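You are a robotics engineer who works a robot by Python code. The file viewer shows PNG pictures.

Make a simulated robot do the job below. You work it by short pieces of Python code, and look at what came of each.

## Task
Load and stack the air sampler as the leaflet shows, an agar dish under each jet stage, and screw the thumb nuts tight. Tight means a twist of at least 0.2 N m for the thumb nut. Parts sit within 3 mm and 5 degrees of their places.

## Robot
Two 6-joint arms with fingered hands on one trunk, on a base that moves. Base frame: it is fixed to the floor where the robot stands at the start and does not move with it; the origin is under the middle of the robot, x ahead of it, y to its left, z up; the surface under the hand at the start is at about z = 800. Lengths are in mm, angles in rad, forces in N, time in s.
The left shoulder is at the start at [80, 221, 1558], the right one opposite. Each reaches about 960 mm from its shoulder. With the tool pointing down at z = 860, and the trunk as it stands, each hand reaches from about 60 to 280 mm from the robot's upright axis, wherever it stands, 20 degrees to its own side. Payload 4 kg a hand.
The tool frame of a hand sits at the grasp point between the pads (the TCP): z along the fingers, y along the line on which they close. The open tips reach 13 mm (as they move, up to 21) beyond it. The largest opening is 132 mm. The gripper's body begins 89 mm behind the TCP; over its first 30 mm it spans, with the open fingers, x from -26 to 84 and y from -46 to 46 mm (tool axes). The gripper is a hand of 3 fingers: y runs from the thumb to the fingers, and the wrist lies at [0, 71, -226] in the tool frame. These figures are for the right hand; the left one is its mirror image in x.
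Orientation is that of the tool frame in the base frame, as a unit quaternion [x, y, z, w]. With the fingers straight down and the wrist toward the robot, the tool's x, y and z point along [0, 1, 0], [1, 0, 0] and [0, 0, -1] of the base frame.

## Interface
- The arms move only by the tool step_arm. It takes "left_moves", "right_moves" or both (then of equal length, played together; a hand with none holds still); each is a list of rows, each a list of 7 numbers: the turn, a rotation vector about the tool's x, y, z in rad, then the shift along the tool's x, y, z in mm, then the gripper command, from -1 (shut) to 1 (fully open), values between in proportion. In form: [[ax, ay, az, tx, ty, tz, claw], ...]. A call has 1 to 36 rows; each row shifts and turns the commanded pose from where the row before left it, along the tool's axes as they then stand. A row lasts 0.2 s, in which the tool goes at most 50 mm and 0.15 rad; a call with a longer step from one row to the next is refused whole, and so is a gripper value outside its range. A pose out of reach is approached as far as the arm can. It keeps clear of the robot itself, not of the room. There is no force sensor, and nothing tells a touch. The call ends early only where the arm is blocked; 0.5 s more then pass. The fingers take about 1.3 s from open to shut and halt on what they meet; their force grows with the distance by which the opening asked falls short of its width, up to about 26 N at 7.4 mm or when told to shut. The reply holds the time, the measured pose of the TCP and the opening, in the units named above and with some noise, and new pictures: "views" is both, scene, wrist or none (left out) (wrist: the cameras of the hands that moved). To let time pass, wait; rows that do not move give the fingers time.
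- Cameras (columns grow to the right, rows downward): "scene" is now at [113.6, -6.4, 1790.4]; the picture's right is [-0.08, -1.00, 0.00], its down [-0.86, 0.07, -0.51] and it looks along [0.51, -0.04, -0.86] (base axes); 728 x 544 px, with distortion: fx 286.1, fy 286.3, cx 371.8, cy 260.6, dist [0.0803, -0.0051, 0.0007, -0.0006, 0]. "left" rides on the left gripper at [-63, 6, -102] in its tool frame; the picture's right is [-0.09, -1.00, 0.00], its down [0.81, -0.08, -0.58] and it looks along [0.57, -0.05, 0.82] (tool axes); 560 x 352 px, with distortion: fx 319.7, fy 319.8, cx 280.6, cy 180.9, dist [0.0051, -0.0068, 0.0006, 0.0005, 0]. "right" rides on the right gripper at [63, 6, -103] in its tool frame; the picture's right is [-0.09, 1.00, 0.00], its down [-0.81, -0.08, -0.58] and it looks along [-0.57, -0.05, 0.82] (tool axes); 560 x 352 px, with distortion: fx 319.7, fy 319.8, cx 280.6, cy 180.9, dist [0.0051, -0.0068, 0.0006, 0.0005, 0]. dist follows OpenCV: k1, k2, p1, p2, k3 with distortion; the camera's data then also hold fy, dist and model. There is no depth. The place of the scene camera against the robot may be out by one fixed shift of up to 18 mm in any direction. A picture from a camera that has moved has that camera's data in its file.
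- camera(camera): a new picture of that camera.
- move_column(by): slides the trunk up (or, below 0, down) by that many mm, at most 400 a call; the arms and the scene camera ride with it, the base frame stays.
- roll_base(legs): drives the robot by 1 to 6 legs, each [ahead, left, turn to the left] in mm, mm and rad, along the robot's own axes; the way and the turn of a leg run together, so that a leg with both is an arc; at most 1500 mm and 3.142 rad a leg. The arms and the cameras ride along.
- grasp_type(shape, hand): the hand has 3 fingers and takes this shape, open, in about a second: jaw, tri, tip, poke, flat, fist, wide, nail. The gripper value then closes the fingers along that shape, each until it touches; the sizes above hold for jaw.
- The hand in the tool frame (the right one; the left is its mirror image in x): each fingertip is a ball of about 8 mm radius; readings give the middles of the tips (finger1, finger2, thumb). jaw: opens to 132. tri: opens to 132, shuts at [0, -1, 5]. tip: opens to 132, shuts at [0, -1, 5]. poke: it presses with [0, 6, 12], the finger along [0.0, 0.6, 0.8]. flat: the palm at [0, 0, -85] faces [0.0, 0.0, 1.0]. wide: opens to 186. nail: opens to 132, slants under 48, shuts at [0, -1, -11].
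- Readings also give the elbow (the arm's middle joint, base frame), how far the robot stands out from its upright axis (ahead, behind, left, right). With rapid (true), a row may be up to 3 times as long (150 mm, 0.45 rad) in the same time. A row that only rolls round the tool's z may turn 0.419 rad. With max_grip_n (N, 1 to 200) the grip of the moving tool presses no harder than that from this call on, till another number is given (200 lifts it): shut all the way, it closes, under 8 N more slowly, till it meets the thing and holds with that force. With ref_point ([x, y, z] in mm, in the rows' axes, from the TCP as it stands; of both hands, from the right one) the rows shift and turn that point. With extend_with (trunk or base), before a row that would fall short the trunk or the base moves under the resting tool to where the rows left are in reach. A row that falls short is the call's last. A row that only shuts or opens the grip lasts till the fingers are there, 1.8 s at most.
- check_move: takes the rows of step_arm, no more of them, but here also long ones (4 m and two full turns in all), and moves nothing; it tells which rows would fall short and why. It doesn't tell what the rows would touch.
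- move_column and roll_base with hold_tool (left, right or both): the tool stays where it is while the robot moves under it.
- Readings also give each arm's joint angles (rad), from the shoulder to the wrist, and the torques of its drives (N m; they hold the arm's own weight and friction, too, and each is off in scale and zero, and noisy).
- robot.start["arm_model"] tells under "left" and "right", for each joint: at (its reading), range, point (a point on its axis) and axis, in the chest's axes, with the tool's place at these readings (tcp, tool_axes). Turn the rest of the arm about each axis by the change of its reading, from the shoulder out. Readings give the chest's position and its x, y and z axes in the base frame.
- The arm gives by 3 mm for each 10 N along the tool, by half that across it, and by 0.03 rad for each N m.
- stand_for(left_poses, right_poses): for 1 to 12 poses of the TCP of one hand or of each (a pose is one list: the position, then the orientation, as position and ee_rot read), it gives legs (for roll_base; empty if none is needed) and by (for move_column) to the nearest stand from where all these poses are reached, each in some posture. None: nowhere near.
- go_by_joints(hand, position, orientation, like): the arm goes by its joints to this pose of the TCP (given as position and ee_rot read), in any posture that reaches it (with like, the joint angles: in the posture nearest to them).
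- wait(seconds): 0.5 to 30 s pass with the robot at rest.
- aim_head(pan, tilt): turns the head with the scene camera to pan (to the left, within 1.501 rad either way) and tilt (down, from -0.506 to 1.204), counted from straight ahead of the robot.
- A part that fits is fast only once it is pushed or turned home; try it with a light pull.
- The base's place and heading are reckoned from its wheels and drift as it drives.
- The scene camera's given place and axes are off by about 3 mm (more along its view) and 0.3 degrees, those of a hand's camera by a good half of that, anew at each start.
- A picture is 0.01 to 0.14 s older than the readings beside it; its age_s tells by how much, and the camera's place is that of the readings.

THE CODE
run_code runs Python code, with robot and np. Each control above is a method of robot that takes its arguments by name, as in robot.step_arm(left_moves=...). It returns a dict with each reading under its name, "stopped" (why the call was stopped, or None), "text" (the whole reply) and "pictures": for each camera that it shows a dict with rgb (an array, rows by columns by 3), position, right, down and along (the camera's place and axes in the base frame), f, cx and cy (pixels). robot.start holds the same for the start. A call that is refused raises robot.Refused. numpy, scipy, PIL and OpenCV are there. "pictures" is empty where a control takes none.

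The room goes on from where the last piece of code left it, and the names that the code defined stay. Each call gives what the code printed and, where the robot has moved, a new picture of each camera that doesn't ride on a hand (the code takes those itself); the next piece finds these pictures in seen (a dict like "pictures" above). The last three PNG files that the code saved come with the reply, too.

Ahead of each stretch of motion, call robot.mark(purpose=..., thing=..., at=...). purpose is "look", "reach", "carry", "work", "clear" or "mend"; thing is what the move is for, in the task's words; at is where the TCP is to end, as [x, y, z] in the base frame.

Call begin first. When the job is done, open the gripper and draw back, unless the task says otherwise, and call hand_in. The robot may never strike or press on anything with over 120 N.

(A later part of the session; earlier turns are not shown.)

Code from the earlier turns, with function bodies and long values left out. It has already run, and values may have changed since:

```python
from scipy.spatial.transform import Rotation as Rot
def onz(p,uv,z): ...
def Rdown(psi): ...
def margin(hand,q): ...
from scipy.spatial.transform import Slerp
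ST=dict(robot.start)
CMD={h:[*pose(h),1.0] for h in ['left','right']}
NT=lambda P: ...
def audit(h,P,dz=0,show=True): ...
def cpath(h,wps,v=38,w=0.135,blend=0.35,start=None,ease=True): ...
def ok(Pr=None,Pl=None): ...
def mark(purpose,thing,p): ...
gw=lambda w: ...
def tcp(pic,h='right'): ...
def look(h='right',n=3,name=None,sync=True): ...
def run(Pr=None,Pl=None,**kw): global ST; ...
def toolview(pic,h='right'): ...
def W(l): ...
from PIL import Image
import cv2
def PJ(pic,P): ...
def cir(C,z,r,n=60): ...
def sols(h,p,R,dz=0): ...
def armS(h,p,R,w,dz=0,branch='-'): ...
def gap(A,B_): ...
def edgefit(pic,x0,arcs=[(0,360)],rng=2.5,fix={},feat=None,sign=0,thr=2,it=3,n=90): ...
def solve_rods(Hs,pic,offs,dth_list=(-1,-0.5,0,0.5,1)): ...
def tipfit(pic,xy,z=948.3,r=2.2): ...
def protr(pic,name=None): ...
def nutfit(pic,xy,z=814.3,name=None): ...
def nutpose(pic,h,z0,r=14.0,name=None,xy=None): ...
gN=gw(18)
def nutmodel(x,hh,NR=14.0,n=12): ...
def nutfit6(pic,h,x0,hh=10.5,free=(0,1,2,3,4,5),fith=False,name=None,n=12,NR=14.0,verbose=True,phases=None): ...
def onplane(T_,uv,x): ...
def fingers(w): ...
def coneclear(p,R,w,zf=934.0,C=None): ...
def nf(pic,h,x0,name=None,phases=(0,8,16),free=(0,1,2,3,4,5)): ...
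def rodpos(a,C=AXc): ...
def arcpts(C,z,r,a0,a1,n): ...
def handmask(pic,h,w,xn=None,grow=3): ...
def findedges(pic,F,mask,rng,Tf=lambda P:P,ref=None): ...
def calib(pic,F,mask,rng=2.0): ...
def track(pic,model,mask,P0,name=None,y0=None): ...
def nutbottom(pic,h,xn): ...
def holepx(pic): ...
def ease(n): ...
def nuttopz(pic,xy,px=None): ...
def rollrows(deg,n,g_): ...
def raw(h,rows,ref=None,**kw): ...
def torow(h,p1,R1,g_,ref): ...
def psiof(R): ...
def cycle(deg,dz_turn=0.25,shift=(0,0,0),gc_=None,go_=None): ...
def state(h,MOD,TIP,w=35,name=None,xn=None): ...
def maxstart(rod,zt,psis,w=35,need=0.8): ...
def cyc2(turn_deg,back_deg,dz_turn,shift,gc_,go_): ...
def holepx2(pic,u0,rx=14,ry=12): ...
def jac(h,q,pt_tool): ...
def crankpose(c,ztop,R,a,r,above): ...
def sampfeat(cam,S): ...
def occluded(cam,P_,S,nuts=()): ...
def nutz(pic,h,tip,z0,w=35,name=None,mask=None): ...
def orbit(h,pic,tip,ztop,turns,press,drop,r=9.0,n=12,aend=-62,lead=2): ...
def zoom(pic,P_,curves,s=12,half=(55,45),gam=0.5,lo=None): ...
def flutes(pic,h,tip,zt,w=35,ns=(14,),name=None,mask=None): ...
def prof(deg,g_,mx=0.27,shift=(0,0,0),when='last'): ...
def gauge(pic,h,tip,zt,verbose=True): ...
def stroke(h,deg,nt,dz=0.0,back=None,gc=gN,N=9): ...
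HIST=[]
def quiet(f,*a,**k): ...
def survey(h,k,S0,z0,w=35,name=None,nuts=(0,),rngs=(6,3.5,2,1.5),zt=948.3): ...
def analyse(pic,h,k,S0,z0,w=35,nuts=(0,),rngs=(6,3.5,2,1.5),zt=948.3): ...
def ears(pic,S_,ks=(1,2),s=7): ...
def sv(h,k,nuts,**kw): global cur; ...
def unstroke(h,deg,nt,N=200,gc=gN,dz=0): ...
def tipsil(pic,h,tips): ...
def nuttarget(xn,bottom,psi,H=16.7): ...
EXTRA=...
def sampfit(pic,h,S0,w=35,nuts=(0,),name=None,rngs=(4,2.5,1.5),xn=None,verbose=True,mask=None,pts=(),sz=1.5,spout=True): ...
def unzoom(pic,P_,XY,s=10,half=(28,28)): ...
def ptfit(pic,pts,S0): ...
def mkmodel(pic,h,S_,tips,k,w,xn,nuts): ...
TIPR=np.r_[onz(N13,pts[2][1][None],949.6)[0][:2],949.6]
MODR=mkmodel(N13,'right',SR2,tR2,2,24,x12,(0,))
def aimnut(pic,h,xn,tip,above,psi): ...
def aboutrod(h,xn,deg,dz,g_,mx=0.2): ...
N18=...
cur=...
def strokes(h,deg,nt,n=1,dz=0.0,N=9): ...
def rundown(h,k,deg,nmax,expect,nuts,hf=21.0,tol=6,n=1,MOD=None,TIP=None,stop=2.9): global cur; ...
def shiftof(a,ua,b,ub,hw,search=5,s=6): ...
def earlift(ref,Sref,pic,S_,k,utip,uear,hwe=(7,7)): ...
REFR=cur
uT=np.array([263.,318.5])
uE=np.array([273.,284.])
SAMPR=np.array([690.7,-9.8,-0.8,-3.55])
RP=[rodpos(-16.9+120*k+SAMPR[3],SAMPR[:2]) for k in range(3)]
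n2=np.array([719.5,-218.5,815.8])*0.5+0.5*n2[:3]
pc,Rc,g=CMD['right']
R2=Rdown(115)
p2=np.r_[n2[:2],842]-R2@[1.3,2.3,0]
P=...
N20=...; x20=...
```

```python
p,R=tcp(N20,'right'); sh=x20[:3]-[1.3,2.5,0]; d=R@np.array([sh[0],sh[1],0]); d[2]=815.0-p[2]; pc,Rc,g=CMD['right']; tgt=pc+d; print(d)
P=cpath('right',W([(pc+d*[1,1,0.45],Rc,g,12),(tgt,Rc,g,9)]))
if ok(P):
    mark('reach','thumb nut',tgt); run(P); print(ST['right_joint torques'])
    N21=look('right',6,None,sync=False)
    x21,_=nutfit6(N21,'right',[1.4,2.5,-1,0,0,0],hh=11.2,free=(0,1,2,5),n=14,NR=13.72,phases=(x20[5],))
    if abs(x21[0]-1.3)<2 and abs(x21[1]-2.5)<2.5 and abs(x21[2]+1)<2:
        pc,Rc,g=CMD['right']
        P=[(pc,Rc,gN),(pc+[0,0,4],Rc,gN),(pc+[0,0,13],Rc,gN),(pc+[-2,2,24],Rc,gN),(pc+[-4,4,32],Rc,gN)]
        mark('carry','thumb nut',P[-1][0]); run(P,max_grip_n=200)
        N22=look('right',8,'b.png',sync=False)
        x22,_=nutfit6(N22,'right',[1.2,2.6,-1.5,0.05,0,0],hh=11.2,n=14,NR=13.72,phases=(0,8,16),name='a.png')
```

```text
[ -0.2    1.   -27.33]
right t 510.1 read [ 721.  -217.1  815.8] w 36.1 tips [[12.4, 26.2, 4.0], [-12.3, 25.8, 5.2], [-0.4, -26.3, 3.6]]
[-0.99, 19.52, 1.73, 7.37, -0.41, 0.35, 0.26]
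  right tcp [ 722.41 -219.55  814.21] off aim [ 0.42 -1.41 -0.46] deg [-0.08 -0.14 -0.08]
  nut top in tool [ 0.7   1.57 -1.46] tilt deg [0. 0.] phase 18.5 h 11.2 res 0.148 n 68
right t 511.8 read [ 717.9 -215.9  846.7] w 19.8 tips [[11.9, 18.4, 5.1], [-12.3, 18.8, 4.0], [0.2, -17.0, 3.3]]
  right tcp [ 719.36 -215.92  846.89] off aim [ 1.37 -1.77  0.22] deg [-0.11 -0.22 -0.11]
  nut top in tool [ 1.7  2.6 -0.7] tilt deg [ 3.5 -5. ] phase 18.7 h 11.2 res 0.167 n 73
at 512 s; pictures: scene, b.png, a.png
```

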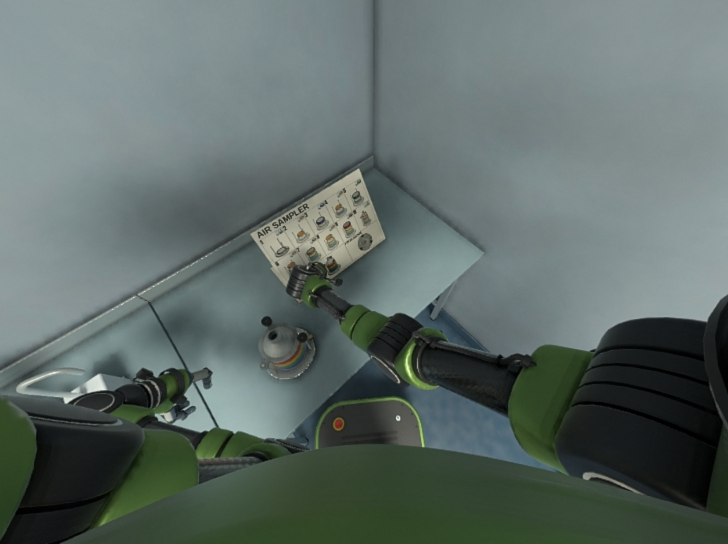

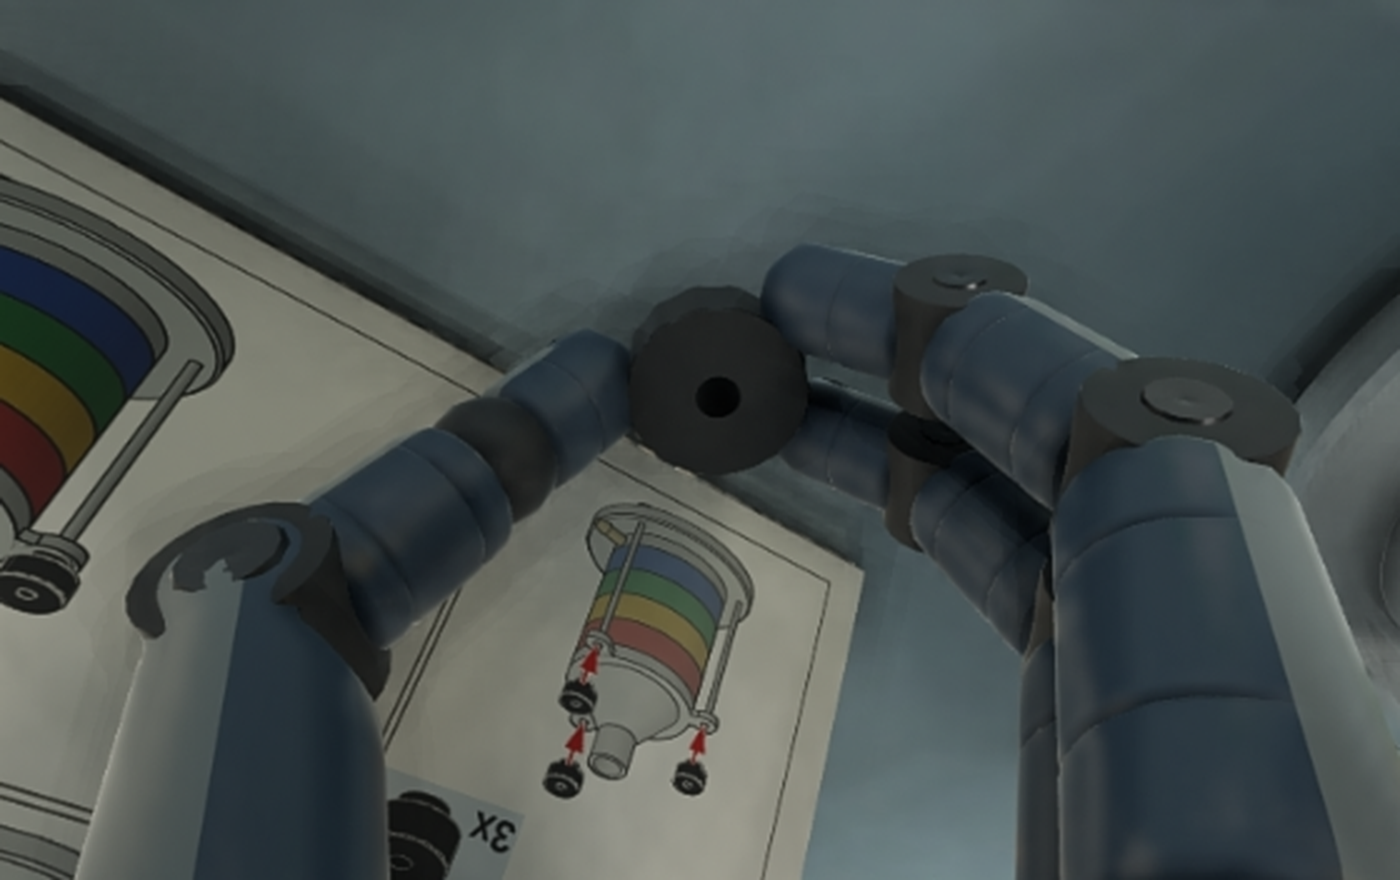

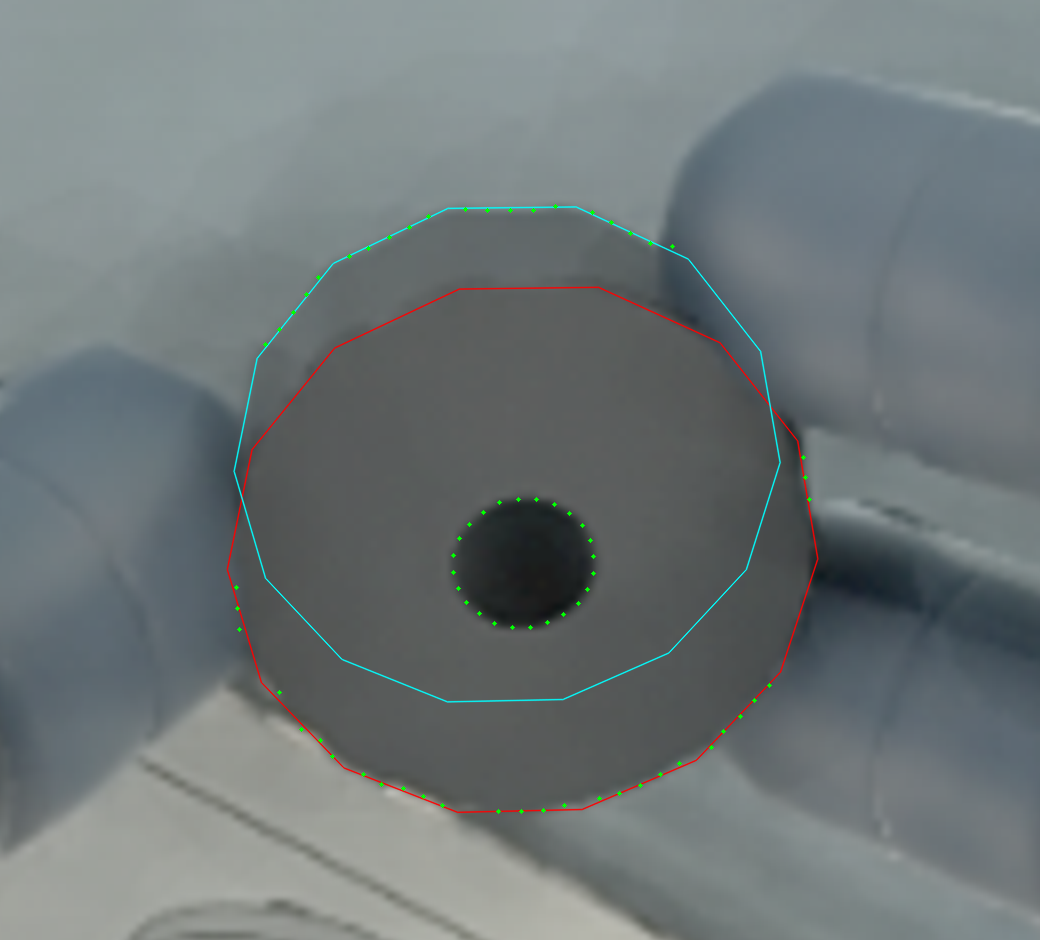

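```python
qL,LS=armS('left',CMD['left'][0],CMD['left'][1],38)
for psi in (176,180,183,186,189):
    ph,Rh=nuttarget(x22,np.r_[RP[1],949.6+38],psi); pl_,_=nuttarget(x22,np.r_[RP[1],938],psi); p0_=np.r_[RP[1],955.5]-Rdown(psi)@[1.3,2.6,0]
    print(psi,[[round(margin('right',q)[0],2) for q in sols('right',p_,R_) if q[5]<0] for p_,R_ in ((ph,Rh),(pl_,Rh),(p0_,Rdown(psi)))],gap(LS,armS('right',pl_,Rh,24)[1]))
for psi in (140,135,130,126,122):
    pl_,Rh=nuttarget(x22,np.r_[RP[1],938],psi); p0_=np.r_[RP[1],955.5]-Rdown(psi)@[0,2.6,0]
    print(psi,gap(LS,armS('right',pl_,Rh,24)[1]),gap(LS,armS('right',p0_,Rdown(psi),24)[1]),'cone',round(coneclear(pl_,Rh,25,937,SAMPR[:2]),1),round(coneclear(p0_,Rdown(psi),35,937,SAMPR[:2]),1))
for psi in (97,): print('R',round(coneclear(np.r_[RP[2],955.5]-Rdown(psi)@[0,2.6,0],Rdown(psi),35,937,SAMPR[:2]),1))
```

```text
176 [[np.float64(0.25)], [np.float64(0.29)], [np.float64(0.3)]] (52, np.int64(13), np.int64(7))
180 [[np.float64(0.17)], [np.float64(0.21)], [np.float64(0.21)]] (55, np.int64(13), np.int64(7))
183 [[np.float64(0.11)], [np.float64(0.15)], [np.float64(0.14)]] (56, np.int64(13), np.int64(7))
186 [[np.float64(0.06)], [np.float64(0.09)], [np.float64(0.07)]] (58, np.int64(13), np.int64(7))
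189 [[np.float64(-0.0)], [np.float64(0.03)], [np.float64(0.0)]] (60, np.int64(13), np.int64(7))
140 (35, np.int64(13), np.int64(7)) (39, np.int64(7), np.int64(0)) cone 6.4 7.5
135 (34, np.int64(13), np.int64(7)) (37, np.int64(7), np.int64(0)) cone 6.3 6.3
130 (34, np.int64(13), np.int64(7)) (34, np.int64(13), np.int64(7)) cone 6.2 4.5
126 (34, np.int64(13), np.int64(7)) (32, np.int64(13), np.int64(7)) cone 6.2 0.9
122 (34, np.int64(13), np.int64(7)) (31, np.int64(13), np.int64(7)) cone 2.7 -2.7
R 4.8
at 512 s; pictures: none, as the robot has not moved
```

```python
psiL=184; ph,Rh=nuttarget(x22,np.r_[RP[1],949.6+38],psiL); pc,Rc,g=CMD['right']
sl=Slerp([0,1],Rot.from_matrix([Rc,Rh])); Rm_=lambda f: sl(f).as_matrix()
P=cpath('right',W([(np.array([700,-185,950.]),Rm_(0.2),gN,36),(np.array([688,-95,1040.]),Rm_(0.55),gN,40),(np.array([682,25,1044.]),Rm_(0.93),gN,36),(ph+[0,0,10],Rh,gN,24),(ph,Rh,gN,14)])); audit('right',P)
print(min(gap(LS,armS('right',p_,R_,24)[1])[0] for p_,R_,g_ in P),[round(coneclear(p_-[0,0,4],R_,24,937,SAMPR[:2])) for p_,R_,g_ in P])
if ok(P):
    mark('carry','thumb nut',ph); run(P)
    N23=look('right',8,'b.png',sync=False)
    x23,_=nutfit6(N23,'right',x22,hh=11.2,n=14,NR=13.72,phases=(x22[5],),name='a.png')
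```

```text
right 14 rows; joint margin 0.09 (j7) max dq 0.19 {'board': 44, 'plate': 50, 'rods': 37, 'table': 44, 'stack': 53, 'spout': 30, 'cone1': 49, 'cone2': 44, 'nutF': 82, 'nutR': 68, 'nozzle': 97}
56 [93, 82, 76, 73, 68, 66, 50, 35, 30, 30, 32, 34, 38, 38]
right t 515.2 read [ 680.2   60.  1003. ] w 20.5 tips [[11.1, 18.3, 4.2], [-11.3, 18.2, 4.9], [-0.2, -17.5, 2.7]]
  right tcp [ 681.81   59.87 1002.39] off aim [ 0.13 -0.17 -0.91] deg [-0.15 -0.15  0.22]
  nut top in tool [ 1.28  2.38 -0.7 ] tilt deg [ 3.8 -4.2] phase 19.2 h 11.2 res 0.12 n 69
at 515 s; pictures: scene, b.png, a.png
```

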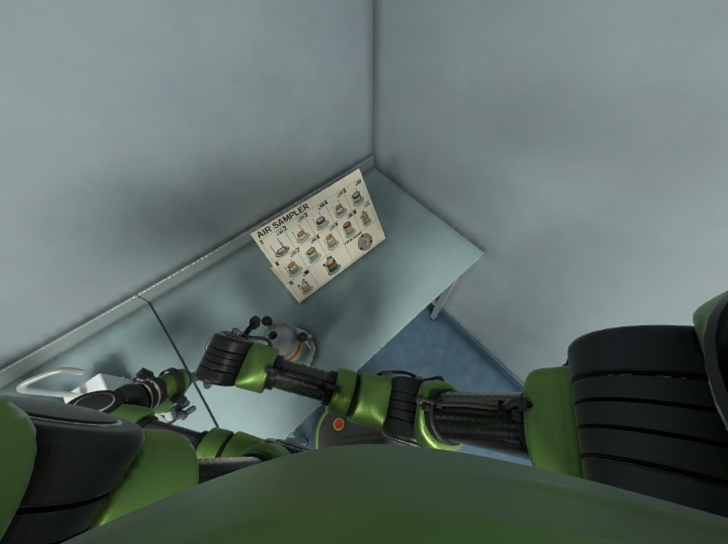

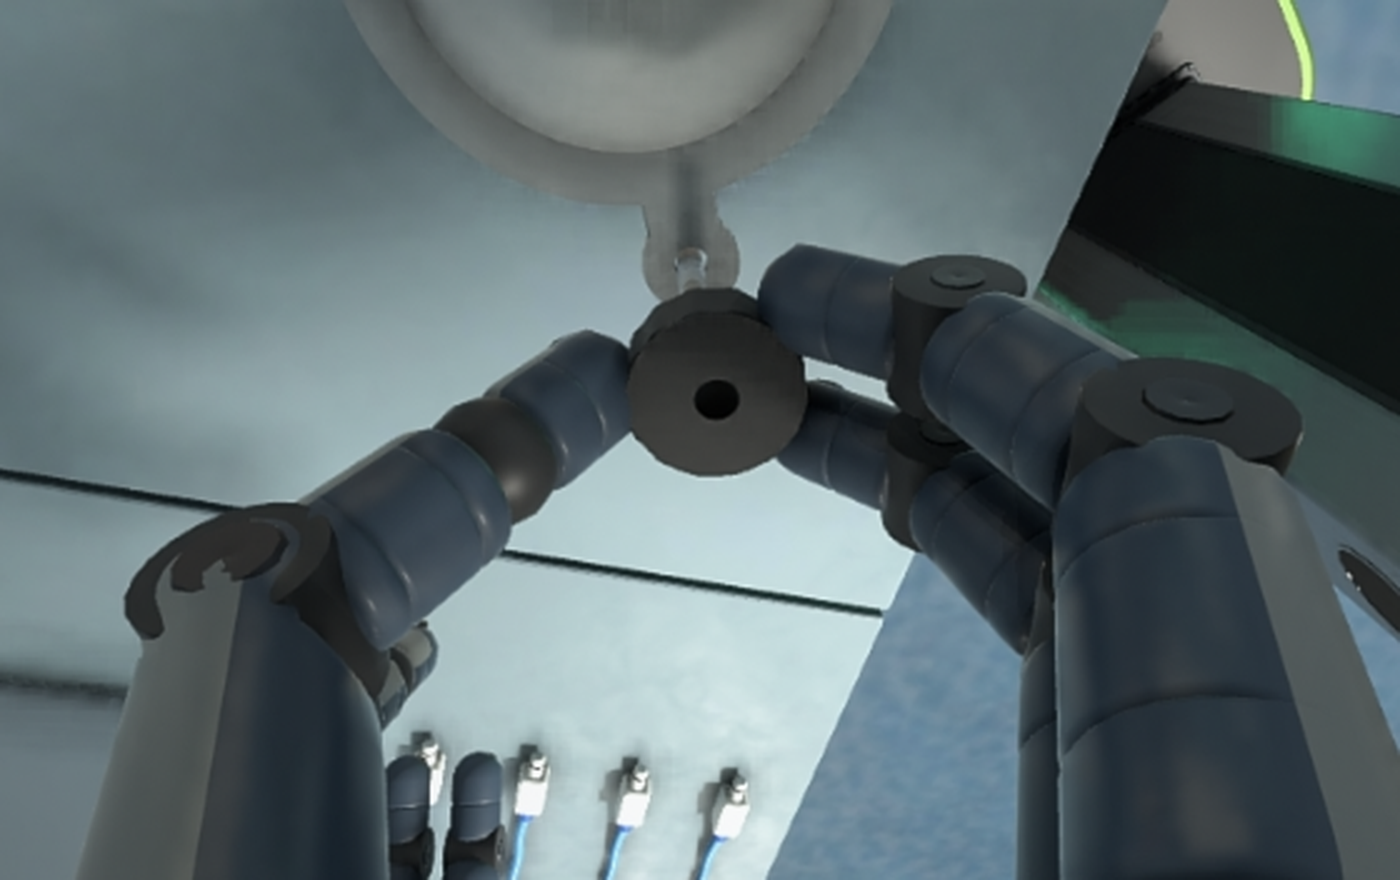

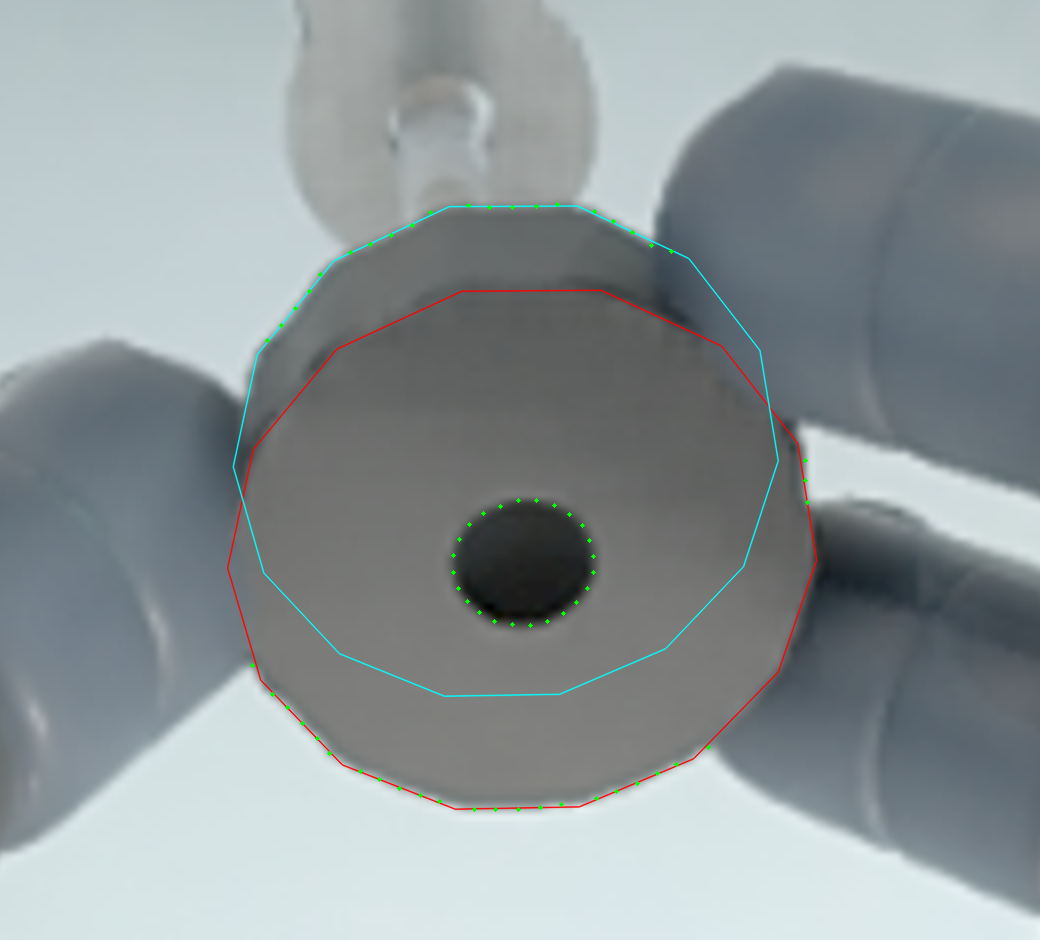

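```python
aL=-16.9+120+SAMPR[3]
fl=edgefit(N23,[*SAMPR[:2],933.3,55],[(aL-68,aL-14),(aL+14,aL+68)],6,{2:933.3},sign=1,n=200); print('flange z fixed',fl)
fl2=edgefit(N23,fl[0],[(aL-68,aL-14),(aL+14,aL+68)],2,{3:55},sign=1,n=200); print('flange r fixed',fl2)
cb=edgefit(N23,[*fl[0][:2],933.3,43.5],[(aL-65,aL+65)],4,{2:933.3},sign=-1,n=200); print('cone base',cb)
er=edgefit(N23,[*RP[1],933.3,10.7],[(aL-125,aL-45),(aL+40,aL+125)],6,{2:933.3},sign=1,n=120); print('ear',er,np.hypot(*(er[0][:2]-fl[0][:2])))
T_=toolview(N23,'right'); u=PJ(T_,[x23[:3]])[0]; org=np.array([int(u[0]*8)-520,max(0,int(u[1]*8)-560)])
ut=(org+np.array([450,208])+0.5)/8-0.5; print('tip px',ut,onz(N23,ut[None],948.9))
TL=np.r_[er[0][:2],948.9]
Image.fromarray(zoom(N23,TL-[0,0,10],[(cir(TL,948.9,2.0,12),(0,255,0)),(cir(TL,933.3,10.7,36),(255,0,0)),(cir(TL,933.3,3.0,16),(255,255,0)),(cir(fl[0],933.3,fl[0][3],200),(255,0,0))],s=14,half=(36,30),lo=(0.35,0.9))).save('a.png')
```

```text
flange z fixed (array([692.11, -12.55, 933.3 ,  57.84]), 0.23, 34)
flange r fixed (array([692.28, -10.21, 920.56,  55.  ]), 0.155, 14)
cone base (array([690.53, -11.97, 933.3 ,  44.27]), 0.318, 54)
ear (array([680.7 ,  58.33, 933.3 ,  11.05]), 0.049, 49) 71.79249612598798
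tip px [277.06 115.06] [[680.77  59.1  948.9 ]]
at 515 s; pictures: a.png
```

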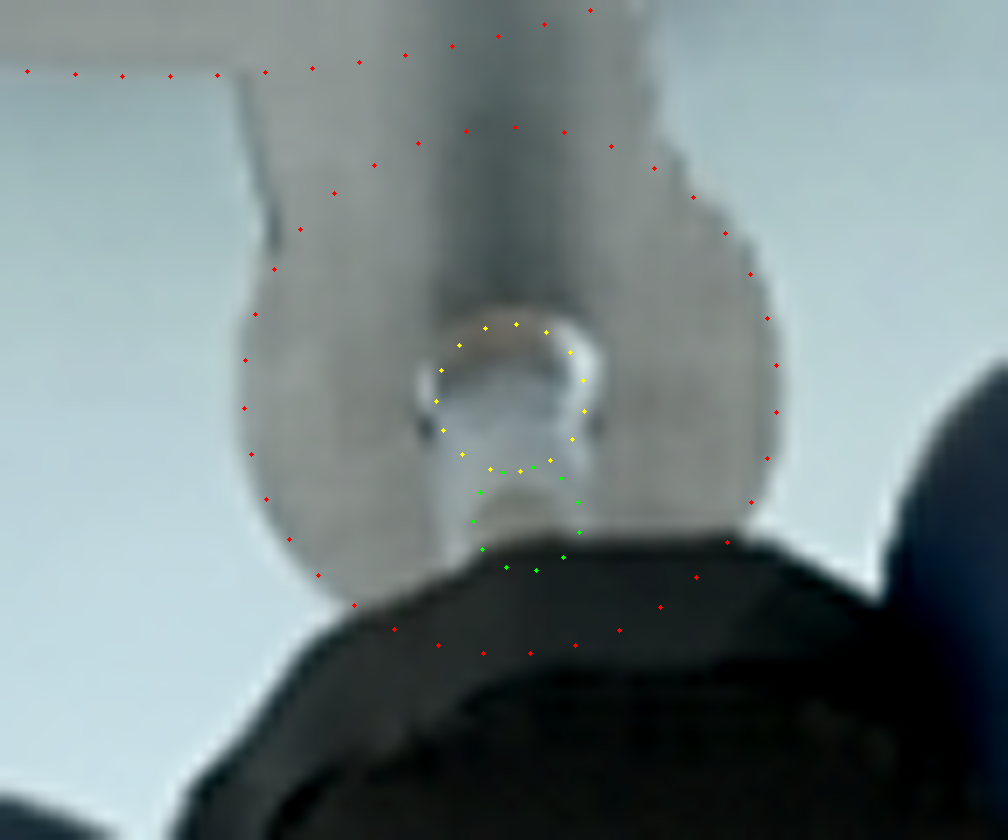

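```python
fl=edgefit(N23,[691.8,-9.7,933.3,55],[(aL-68,aL-14),(aL+14,aL+68)],3,{2:933.3},sign=0,n=200); print('flange z fixed',fl,np.hypot(*(er[0][:2]-fl[0][:2])))
fl2=edgefit(N23,fl[0],[(aL-68,aL-14),(aL+14,aL+68)],2,{3:55},sign=0,n=200); print('flange r fixed',fl2)
CL=fl[0][:2]; TIPL=np.array([680.8,59.05,948.9])
F=arcpts(CL,933.3,fl[0][3],aL-66,aL-13,30)+arcpts(CL,933.3,fl[0][3],aL+13,aL+66,30)+arcpts(er[0],933.3,11.05,aL-120,aL-35,22)+arcpts(er[0],933.3,11.05,aL+35,aL+120,22)+arcpts(CL,933.3,43.5,aL-60,aL+60,40)
MODL=calib(N23,F,handmask(N23,'right',24,x23,grow=1),2.0); print(len(MODL[0]))
xm=0.5*(x22+x23); xm[:3]=x23[:3]; xm[5]=x23[5]
pa,Ra=aimnut(N23,'right',xm,TIPL,3.5,psiL); pc,Rc,g=CMD['right']
P=cpath('right',W([(0.5*(pa+pc)*[0,0,1]+pa*[1,1,0],Ra,gN,14),(pa,Ra,gN,9)]))
if ok(P):
    mark('carry','thumb nut',pa); run(P); print(ST['right_joint torques'])
    N24=look('right',10,'b.png',sync=False)
    x24,_=nutfit6(N24,'right',xm,hh=11.2,n=14,NR=13.72,phases=(x23[5],))
    tip=track(N24,MODL,handmask(N24,'right',24,x24,grow=1),TIPL,'a.png'); _=aimnut(N24,'right',x24,tip,0,psiL)
```

```text
flange z fixed (array([692.07,  -9.9 , 933.3 ,  55.25]), 0.038, 51) 69.17087392826551
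flange r fixed (array([692.03,  -9.84, 934.12,  55.  ]), 0.042, 49)
126
  nut underside - tip [-1.13 -0.71 37.74] axis lean deg [ 0.3 -0.6]
right t 516.5 read [681.7  60.4 969.3] w 20.5 tips [[11.1, 18.3, 4.2], [-11.3, 18.2, 4.9], [-0.2, -17.5, 2.7]]
[-0.43, 15.73, 1.68, 9.93, -0.16, 0.69, 0.23]
  right tcp [683.12  60.4  968.69] off aim [ 0.21 -0.19 -0.37] deg [-0.08 -0.35 -0.08]
  nut top in tool [ 1.3   2.4  -0.78] tilt deg [ 3.8 -3.9] phase 19.2 h 11.2 res 0.163 n 68
  track [-0.61 -0.05  0.35  0.05  0.05 -0.11] n 82 res px 0.14 -> [680.19  59.   949.25]
  nut underside - tip [ 0.77 -0.16  3.77] axis lean deg [ 0.3 -0.6]
at 517 s; pictures: scene, b.png, a.png
```

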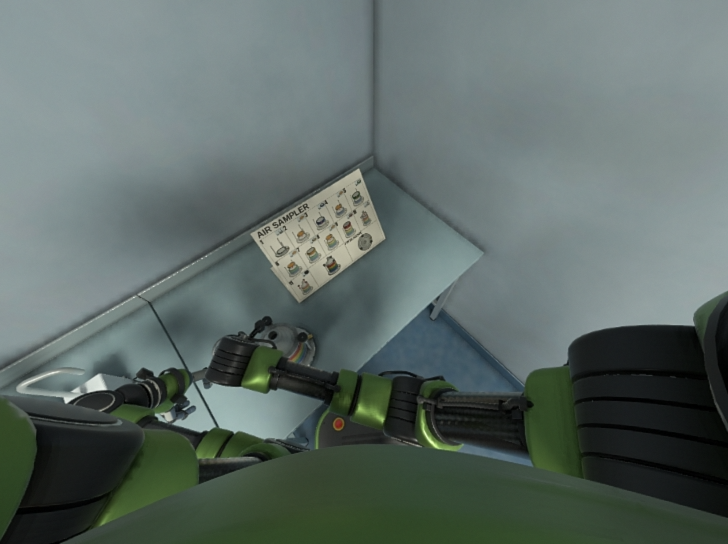

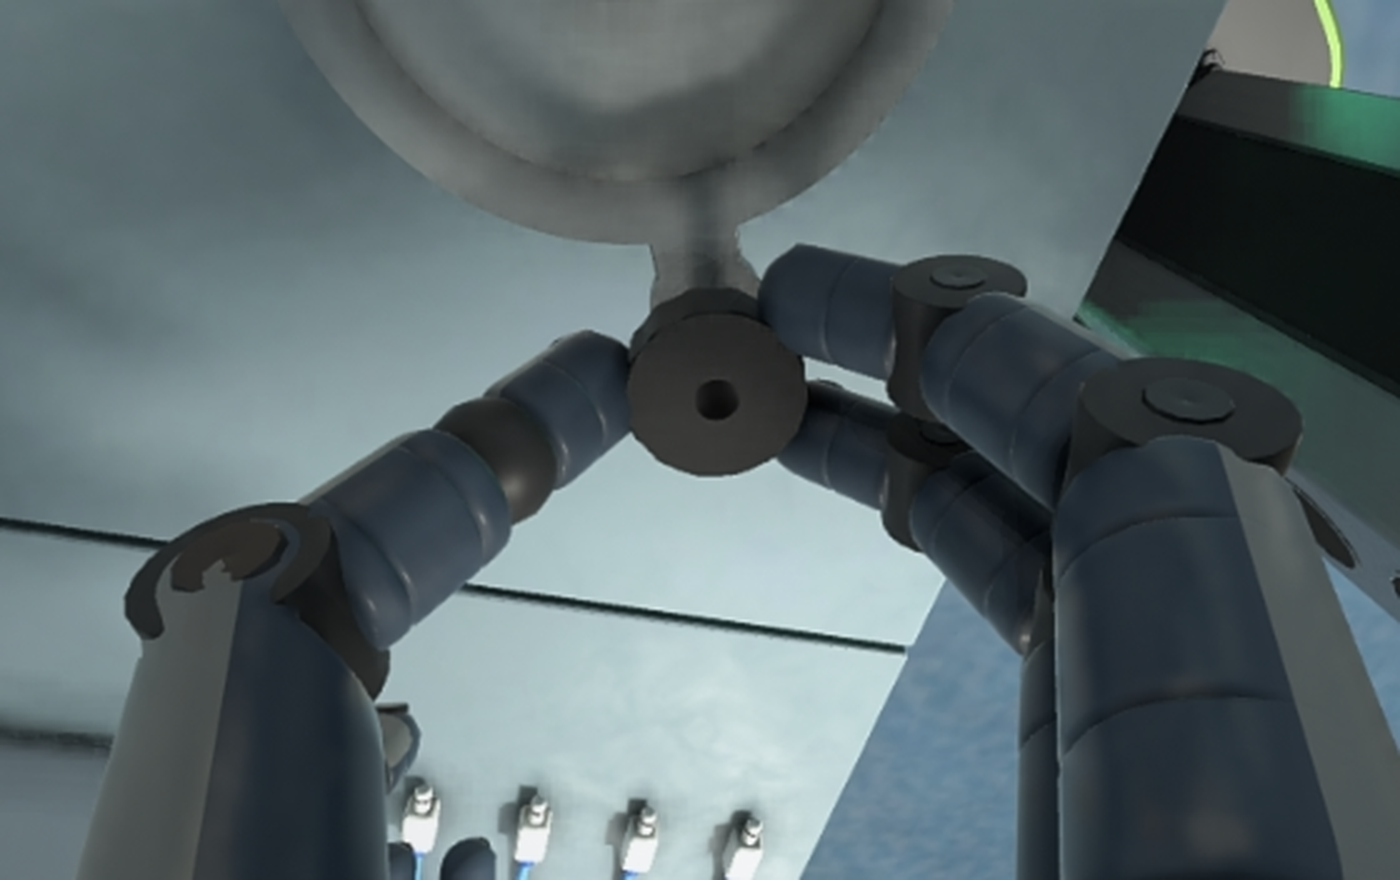

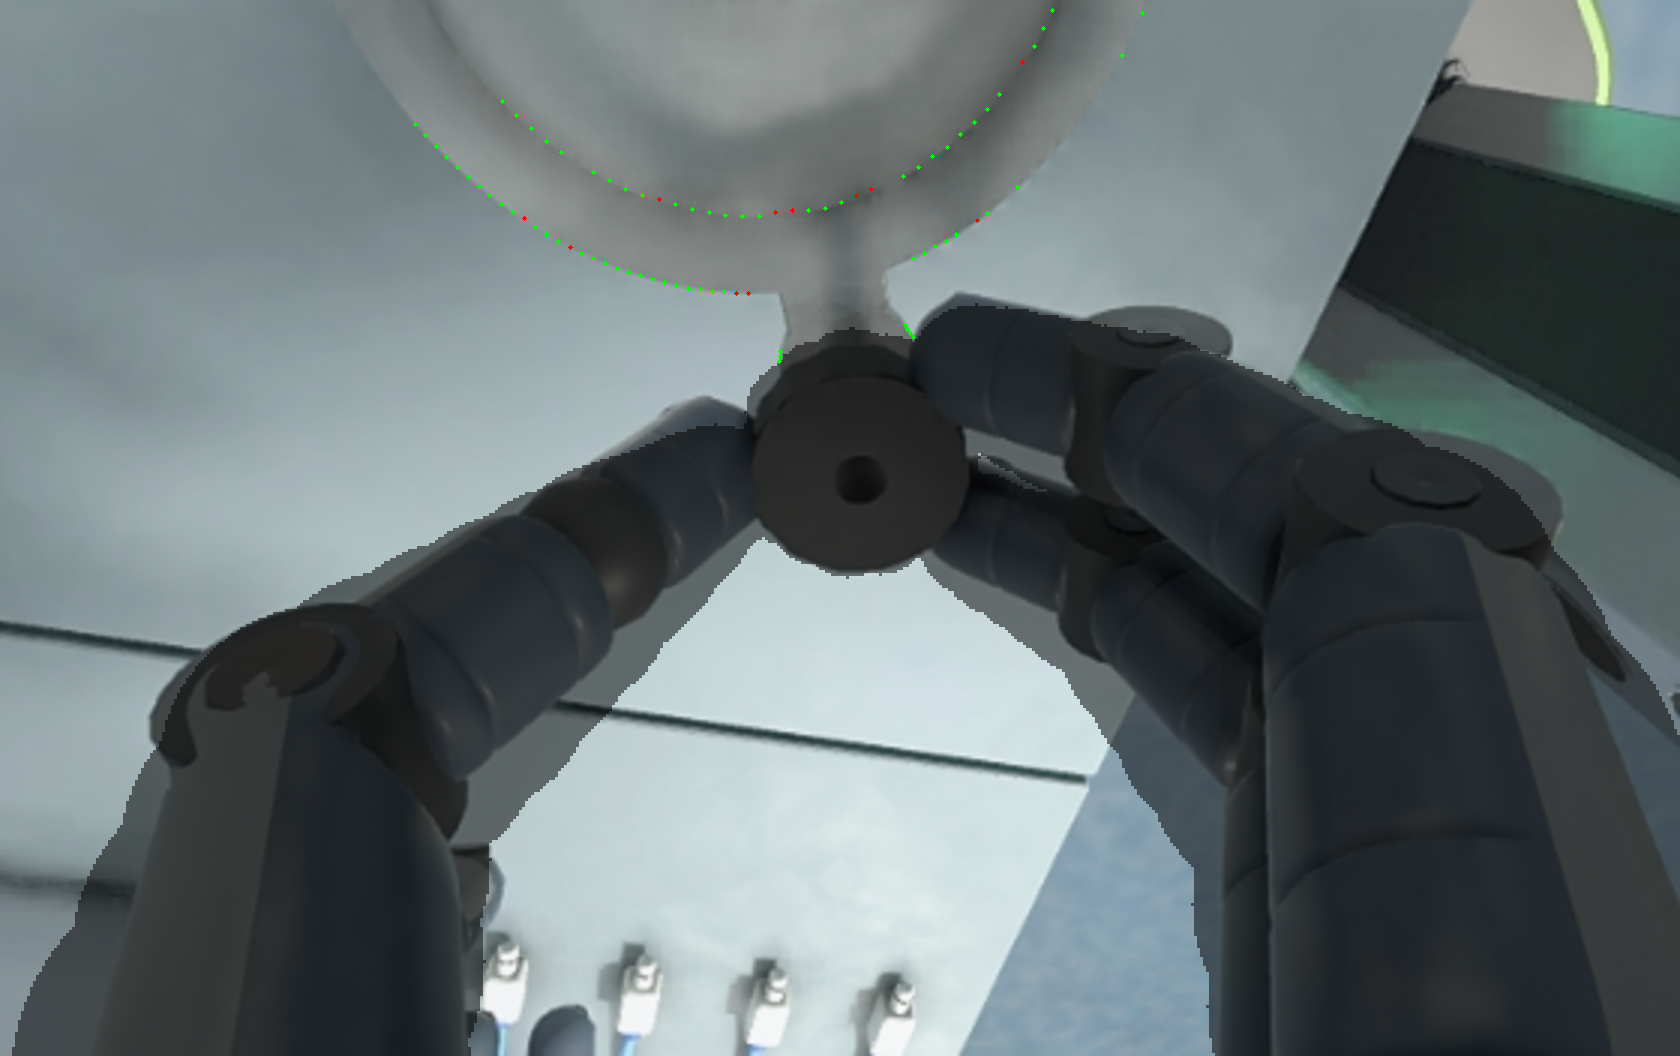

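```python
pa,Ra=aimnut(N24,'right',x24,tip,-4.5,psiL); pc,Rc,g=CMD['right']; print(pa-pc,np.degrees(Rot.from_matrix(Ra@Rc.T).as_rotvec()))
P=[(np.r_[pa[:2],pc[2]+(pa[2]-pc[2])*f],Ra,gN) for f in (0.15,0.4,0.6,0.8,1.0)]
mark('carry','thumb nut',pa); run(P); print(ST['right_joint torques'])
N25=look('right',8,'b.png',sync=False)
x25,_=nutfit6(N25,'right',x24,hh=11.2,n=14,NR=13.72,phases=(x24[5],))
tip=track(N25,MODL,handmask(N25,'right',24,x25,grow=1),TIPL); _=aimnut(N25,'right',x25,tip,0,psiL)
```

```text
nut underside - tip [ 0.77 -0.16  3.77] axis lean deg [ 0.3 -0.6]
[-0.69  0.01 -8.27] [0.6  0.32 0.28]
right t 517.8 read [681.5  60.5 963. ] w 20.5 tips [[11.1, 18.3, 4.2], [-11.3, 18.2, 4.9], [-0.2, -17.5, 2.7]]
[-1.22, 15.02, 1.92, 9.79, -0.31, 0.62, 0.16]
  right tcp [682.45  59.7  962.15] off aim [ 0.22 -0.89  1.35] deg [-0.23 -0.38  0.17]
  nut top in tool [ 1.46  2.35 -1.02] tilt deg [ 3.2 -4.9] phase 19.0 h 11.2 res 0.136 n 68
  track [-0.87 -0.11  0.02  0.09 -0.06 -0.01] n 74 res px 0.16 -> [679.93  58.94 948.92]
  nut underside - tip [ 0.18 -0.54 -2.2 ] axis lean deg [-0.6  0.8]
at 518 s; pictures: scene, b.png
```

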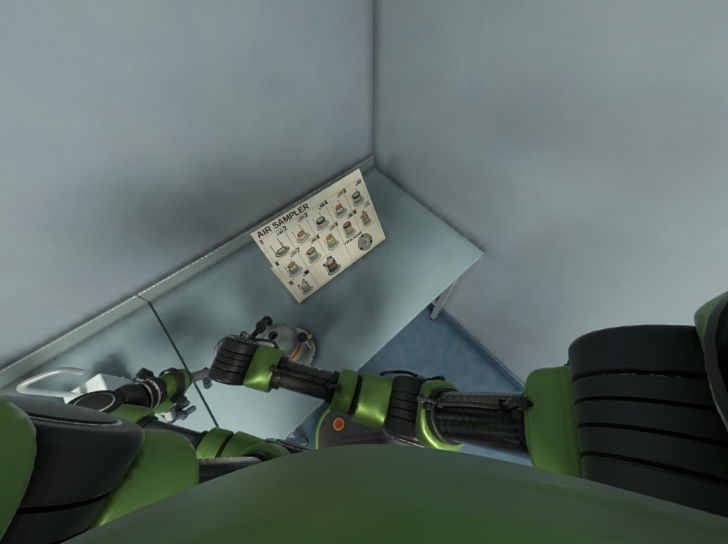

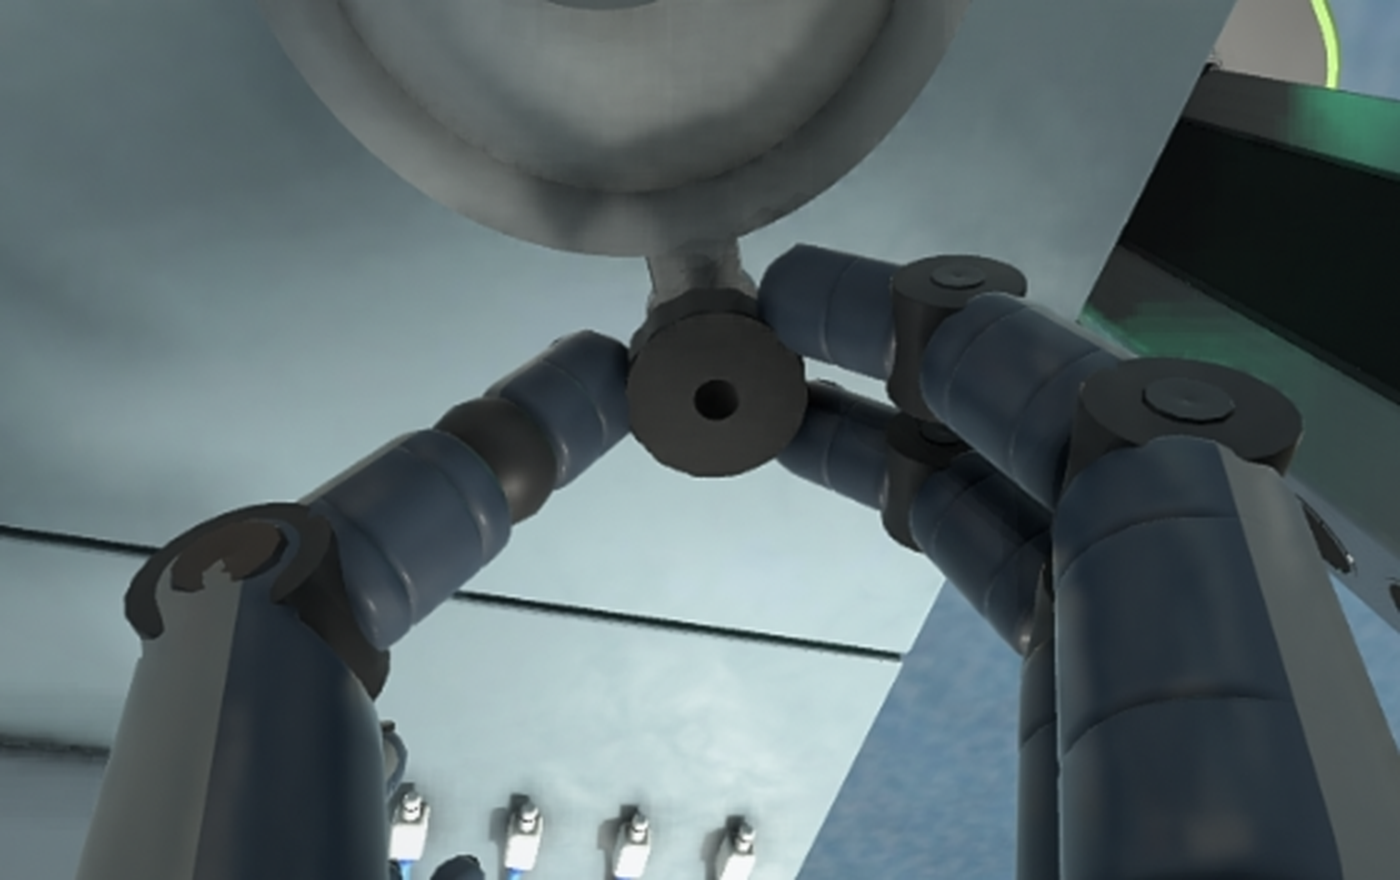

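```python
pc,Rc,g=CMD['right']; pa=pc+[-0.1,0.4,-8.5]
P=[(np.r_[pa[:2],pc[2]+(pa[2]-pc[2])*f],Rc,gN) for f in (0.25,0.55,0.8,1.0)]
mark('work','thumb nut',pa); run(P); print(ST['right_joint torques'])
N26=look('right',8,None,sync=False)
x26,_=nutfit6(N26,'right',x24,hh=11.2,n=14,NR=13.72,phases=(x24[5],),name='a.png')
tip=track(N26,MODL,handmask(N26,'right',24,x26,grow=1),TIPL); _=aimnut(N26,'right',x26,tip,0,psiL)
```

```text
right t 519.0 read [681.7  61.6 952.6] w 21.1 tips [[11.1, 18.3, 4.2], [-11.3, 18.2, 4.9], [-0.2, -17.5, 2.7]]
[-1.64, 15.82, 1.86, 9.4, 0.39, 0.8, 0.47]
  right tcp [683.    60.35 953.77] off aim [ 0.87 -0.64  1.47] deg [-0.31 -0.31  0.09]
  nut top in tool [ 2.27  2.58 -2.22] tilt deg [ 2.9 -2.3] phase 17.6 h 11.2 res 0.146 n 60
  track [-0.37 -0.88  1.21  0.09  0.08 -0.  ] n 74 res px 0.22 -> [680.43  58.17 950.11]
  nut underside - tip [  0.08  -0.62 -10.48] axis lean deg [-0.8 -1.9]
at 519 s; pictures: scene, a.png
```

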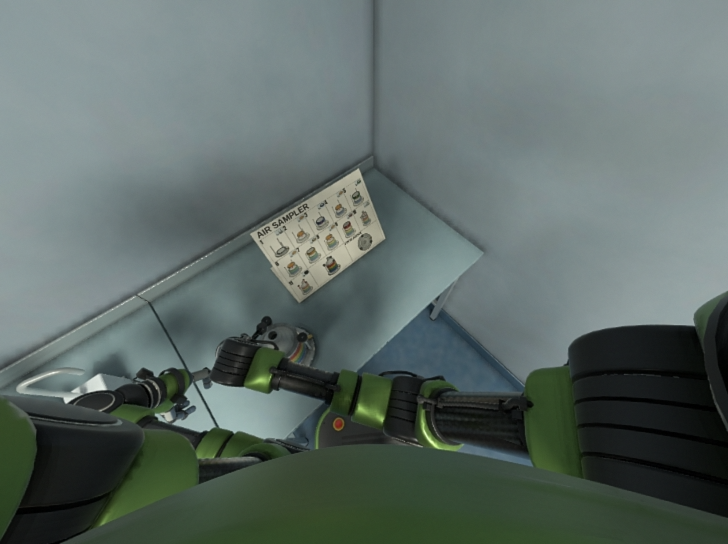

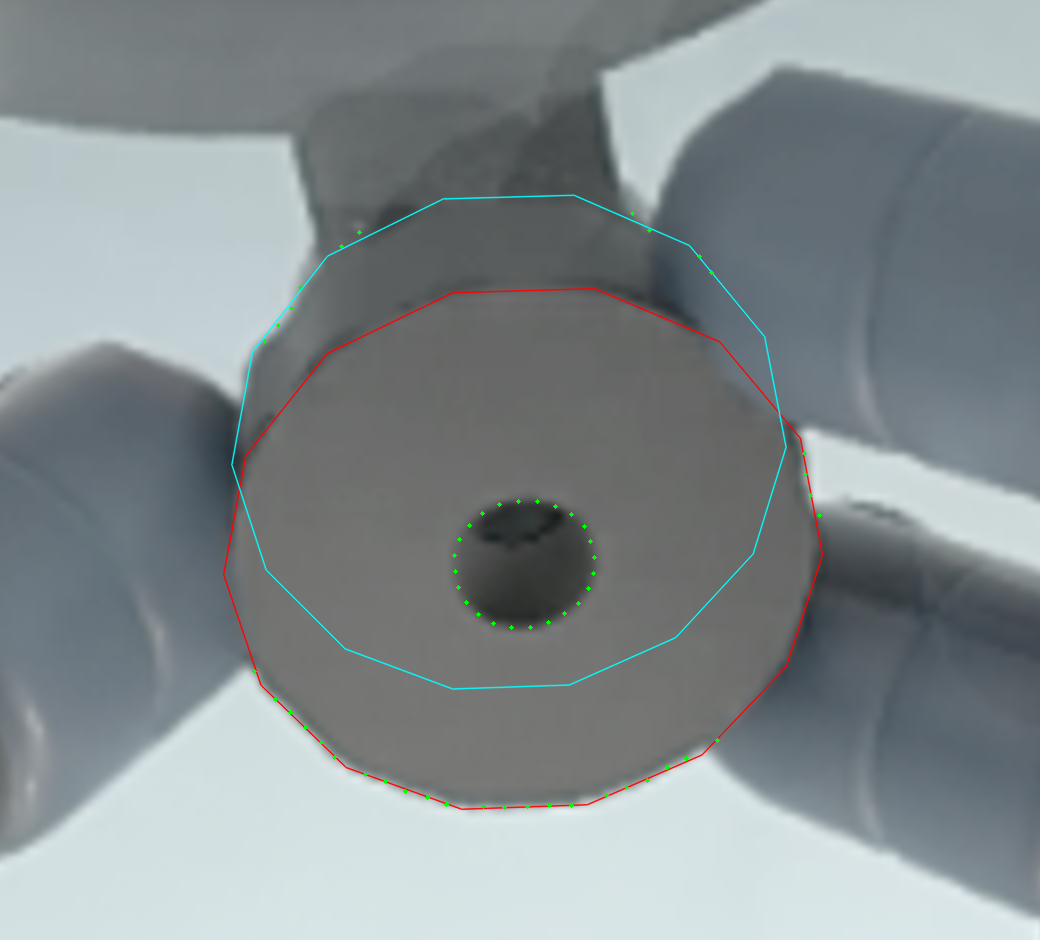

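```python
P=aboutrod('right',x24,55,1.8,gN,mx=0.14); print(len(P),psiof(P[-1][1]),[round(coneclear(p_,R_,24,937,[692,-9.9]),1) for p_,R_,g_ in P],min(gap(LS,armS('right',p_,R_,24)[1])[0] for p_,R_,g_ in P))
if ok(P):
    run(P); print(ST['right_joint torques'])
    N27=look('right',8,'b.png',sync=False)
    x27,_=nutfit6(N27,'right',x24,hh=11.2,n=14,NR=13.72,phases=(x24[5],x24[5]+8,x24[5]+16),name='a.png')
```

```text
8 128.95944974924794 [np.float64(8.2), np.float64(9.5), np.float64(7.4), np.float64(5.9), np.float64(4.6), np.float64(3.7), np.float64(3.2), np.float64(3.0)] 34
right t 521.2 read [680.2  58.4 951.7] w 21.2 tips [[11.6, 17.2, 4.3], [-11.3, 18.2, 4.9], [-0.2, -17.5, 2.7]]
[-1.35, 15.93, 1.88, 7.2, 0.05, 0.58, 0.62]
  right tcp [681.76  57.73 952.66] off aim [ 0.63 -1.49  2.16] deg [-0.13 -0.58  0.19]
  nut top in tool [ 2.92  2.6  -4.12] tilt deg [ 4. -1.] phase 17.3 h 11.2 res 0.169 n 59
at 521 s; pictures: scene, b.png, a.png
```

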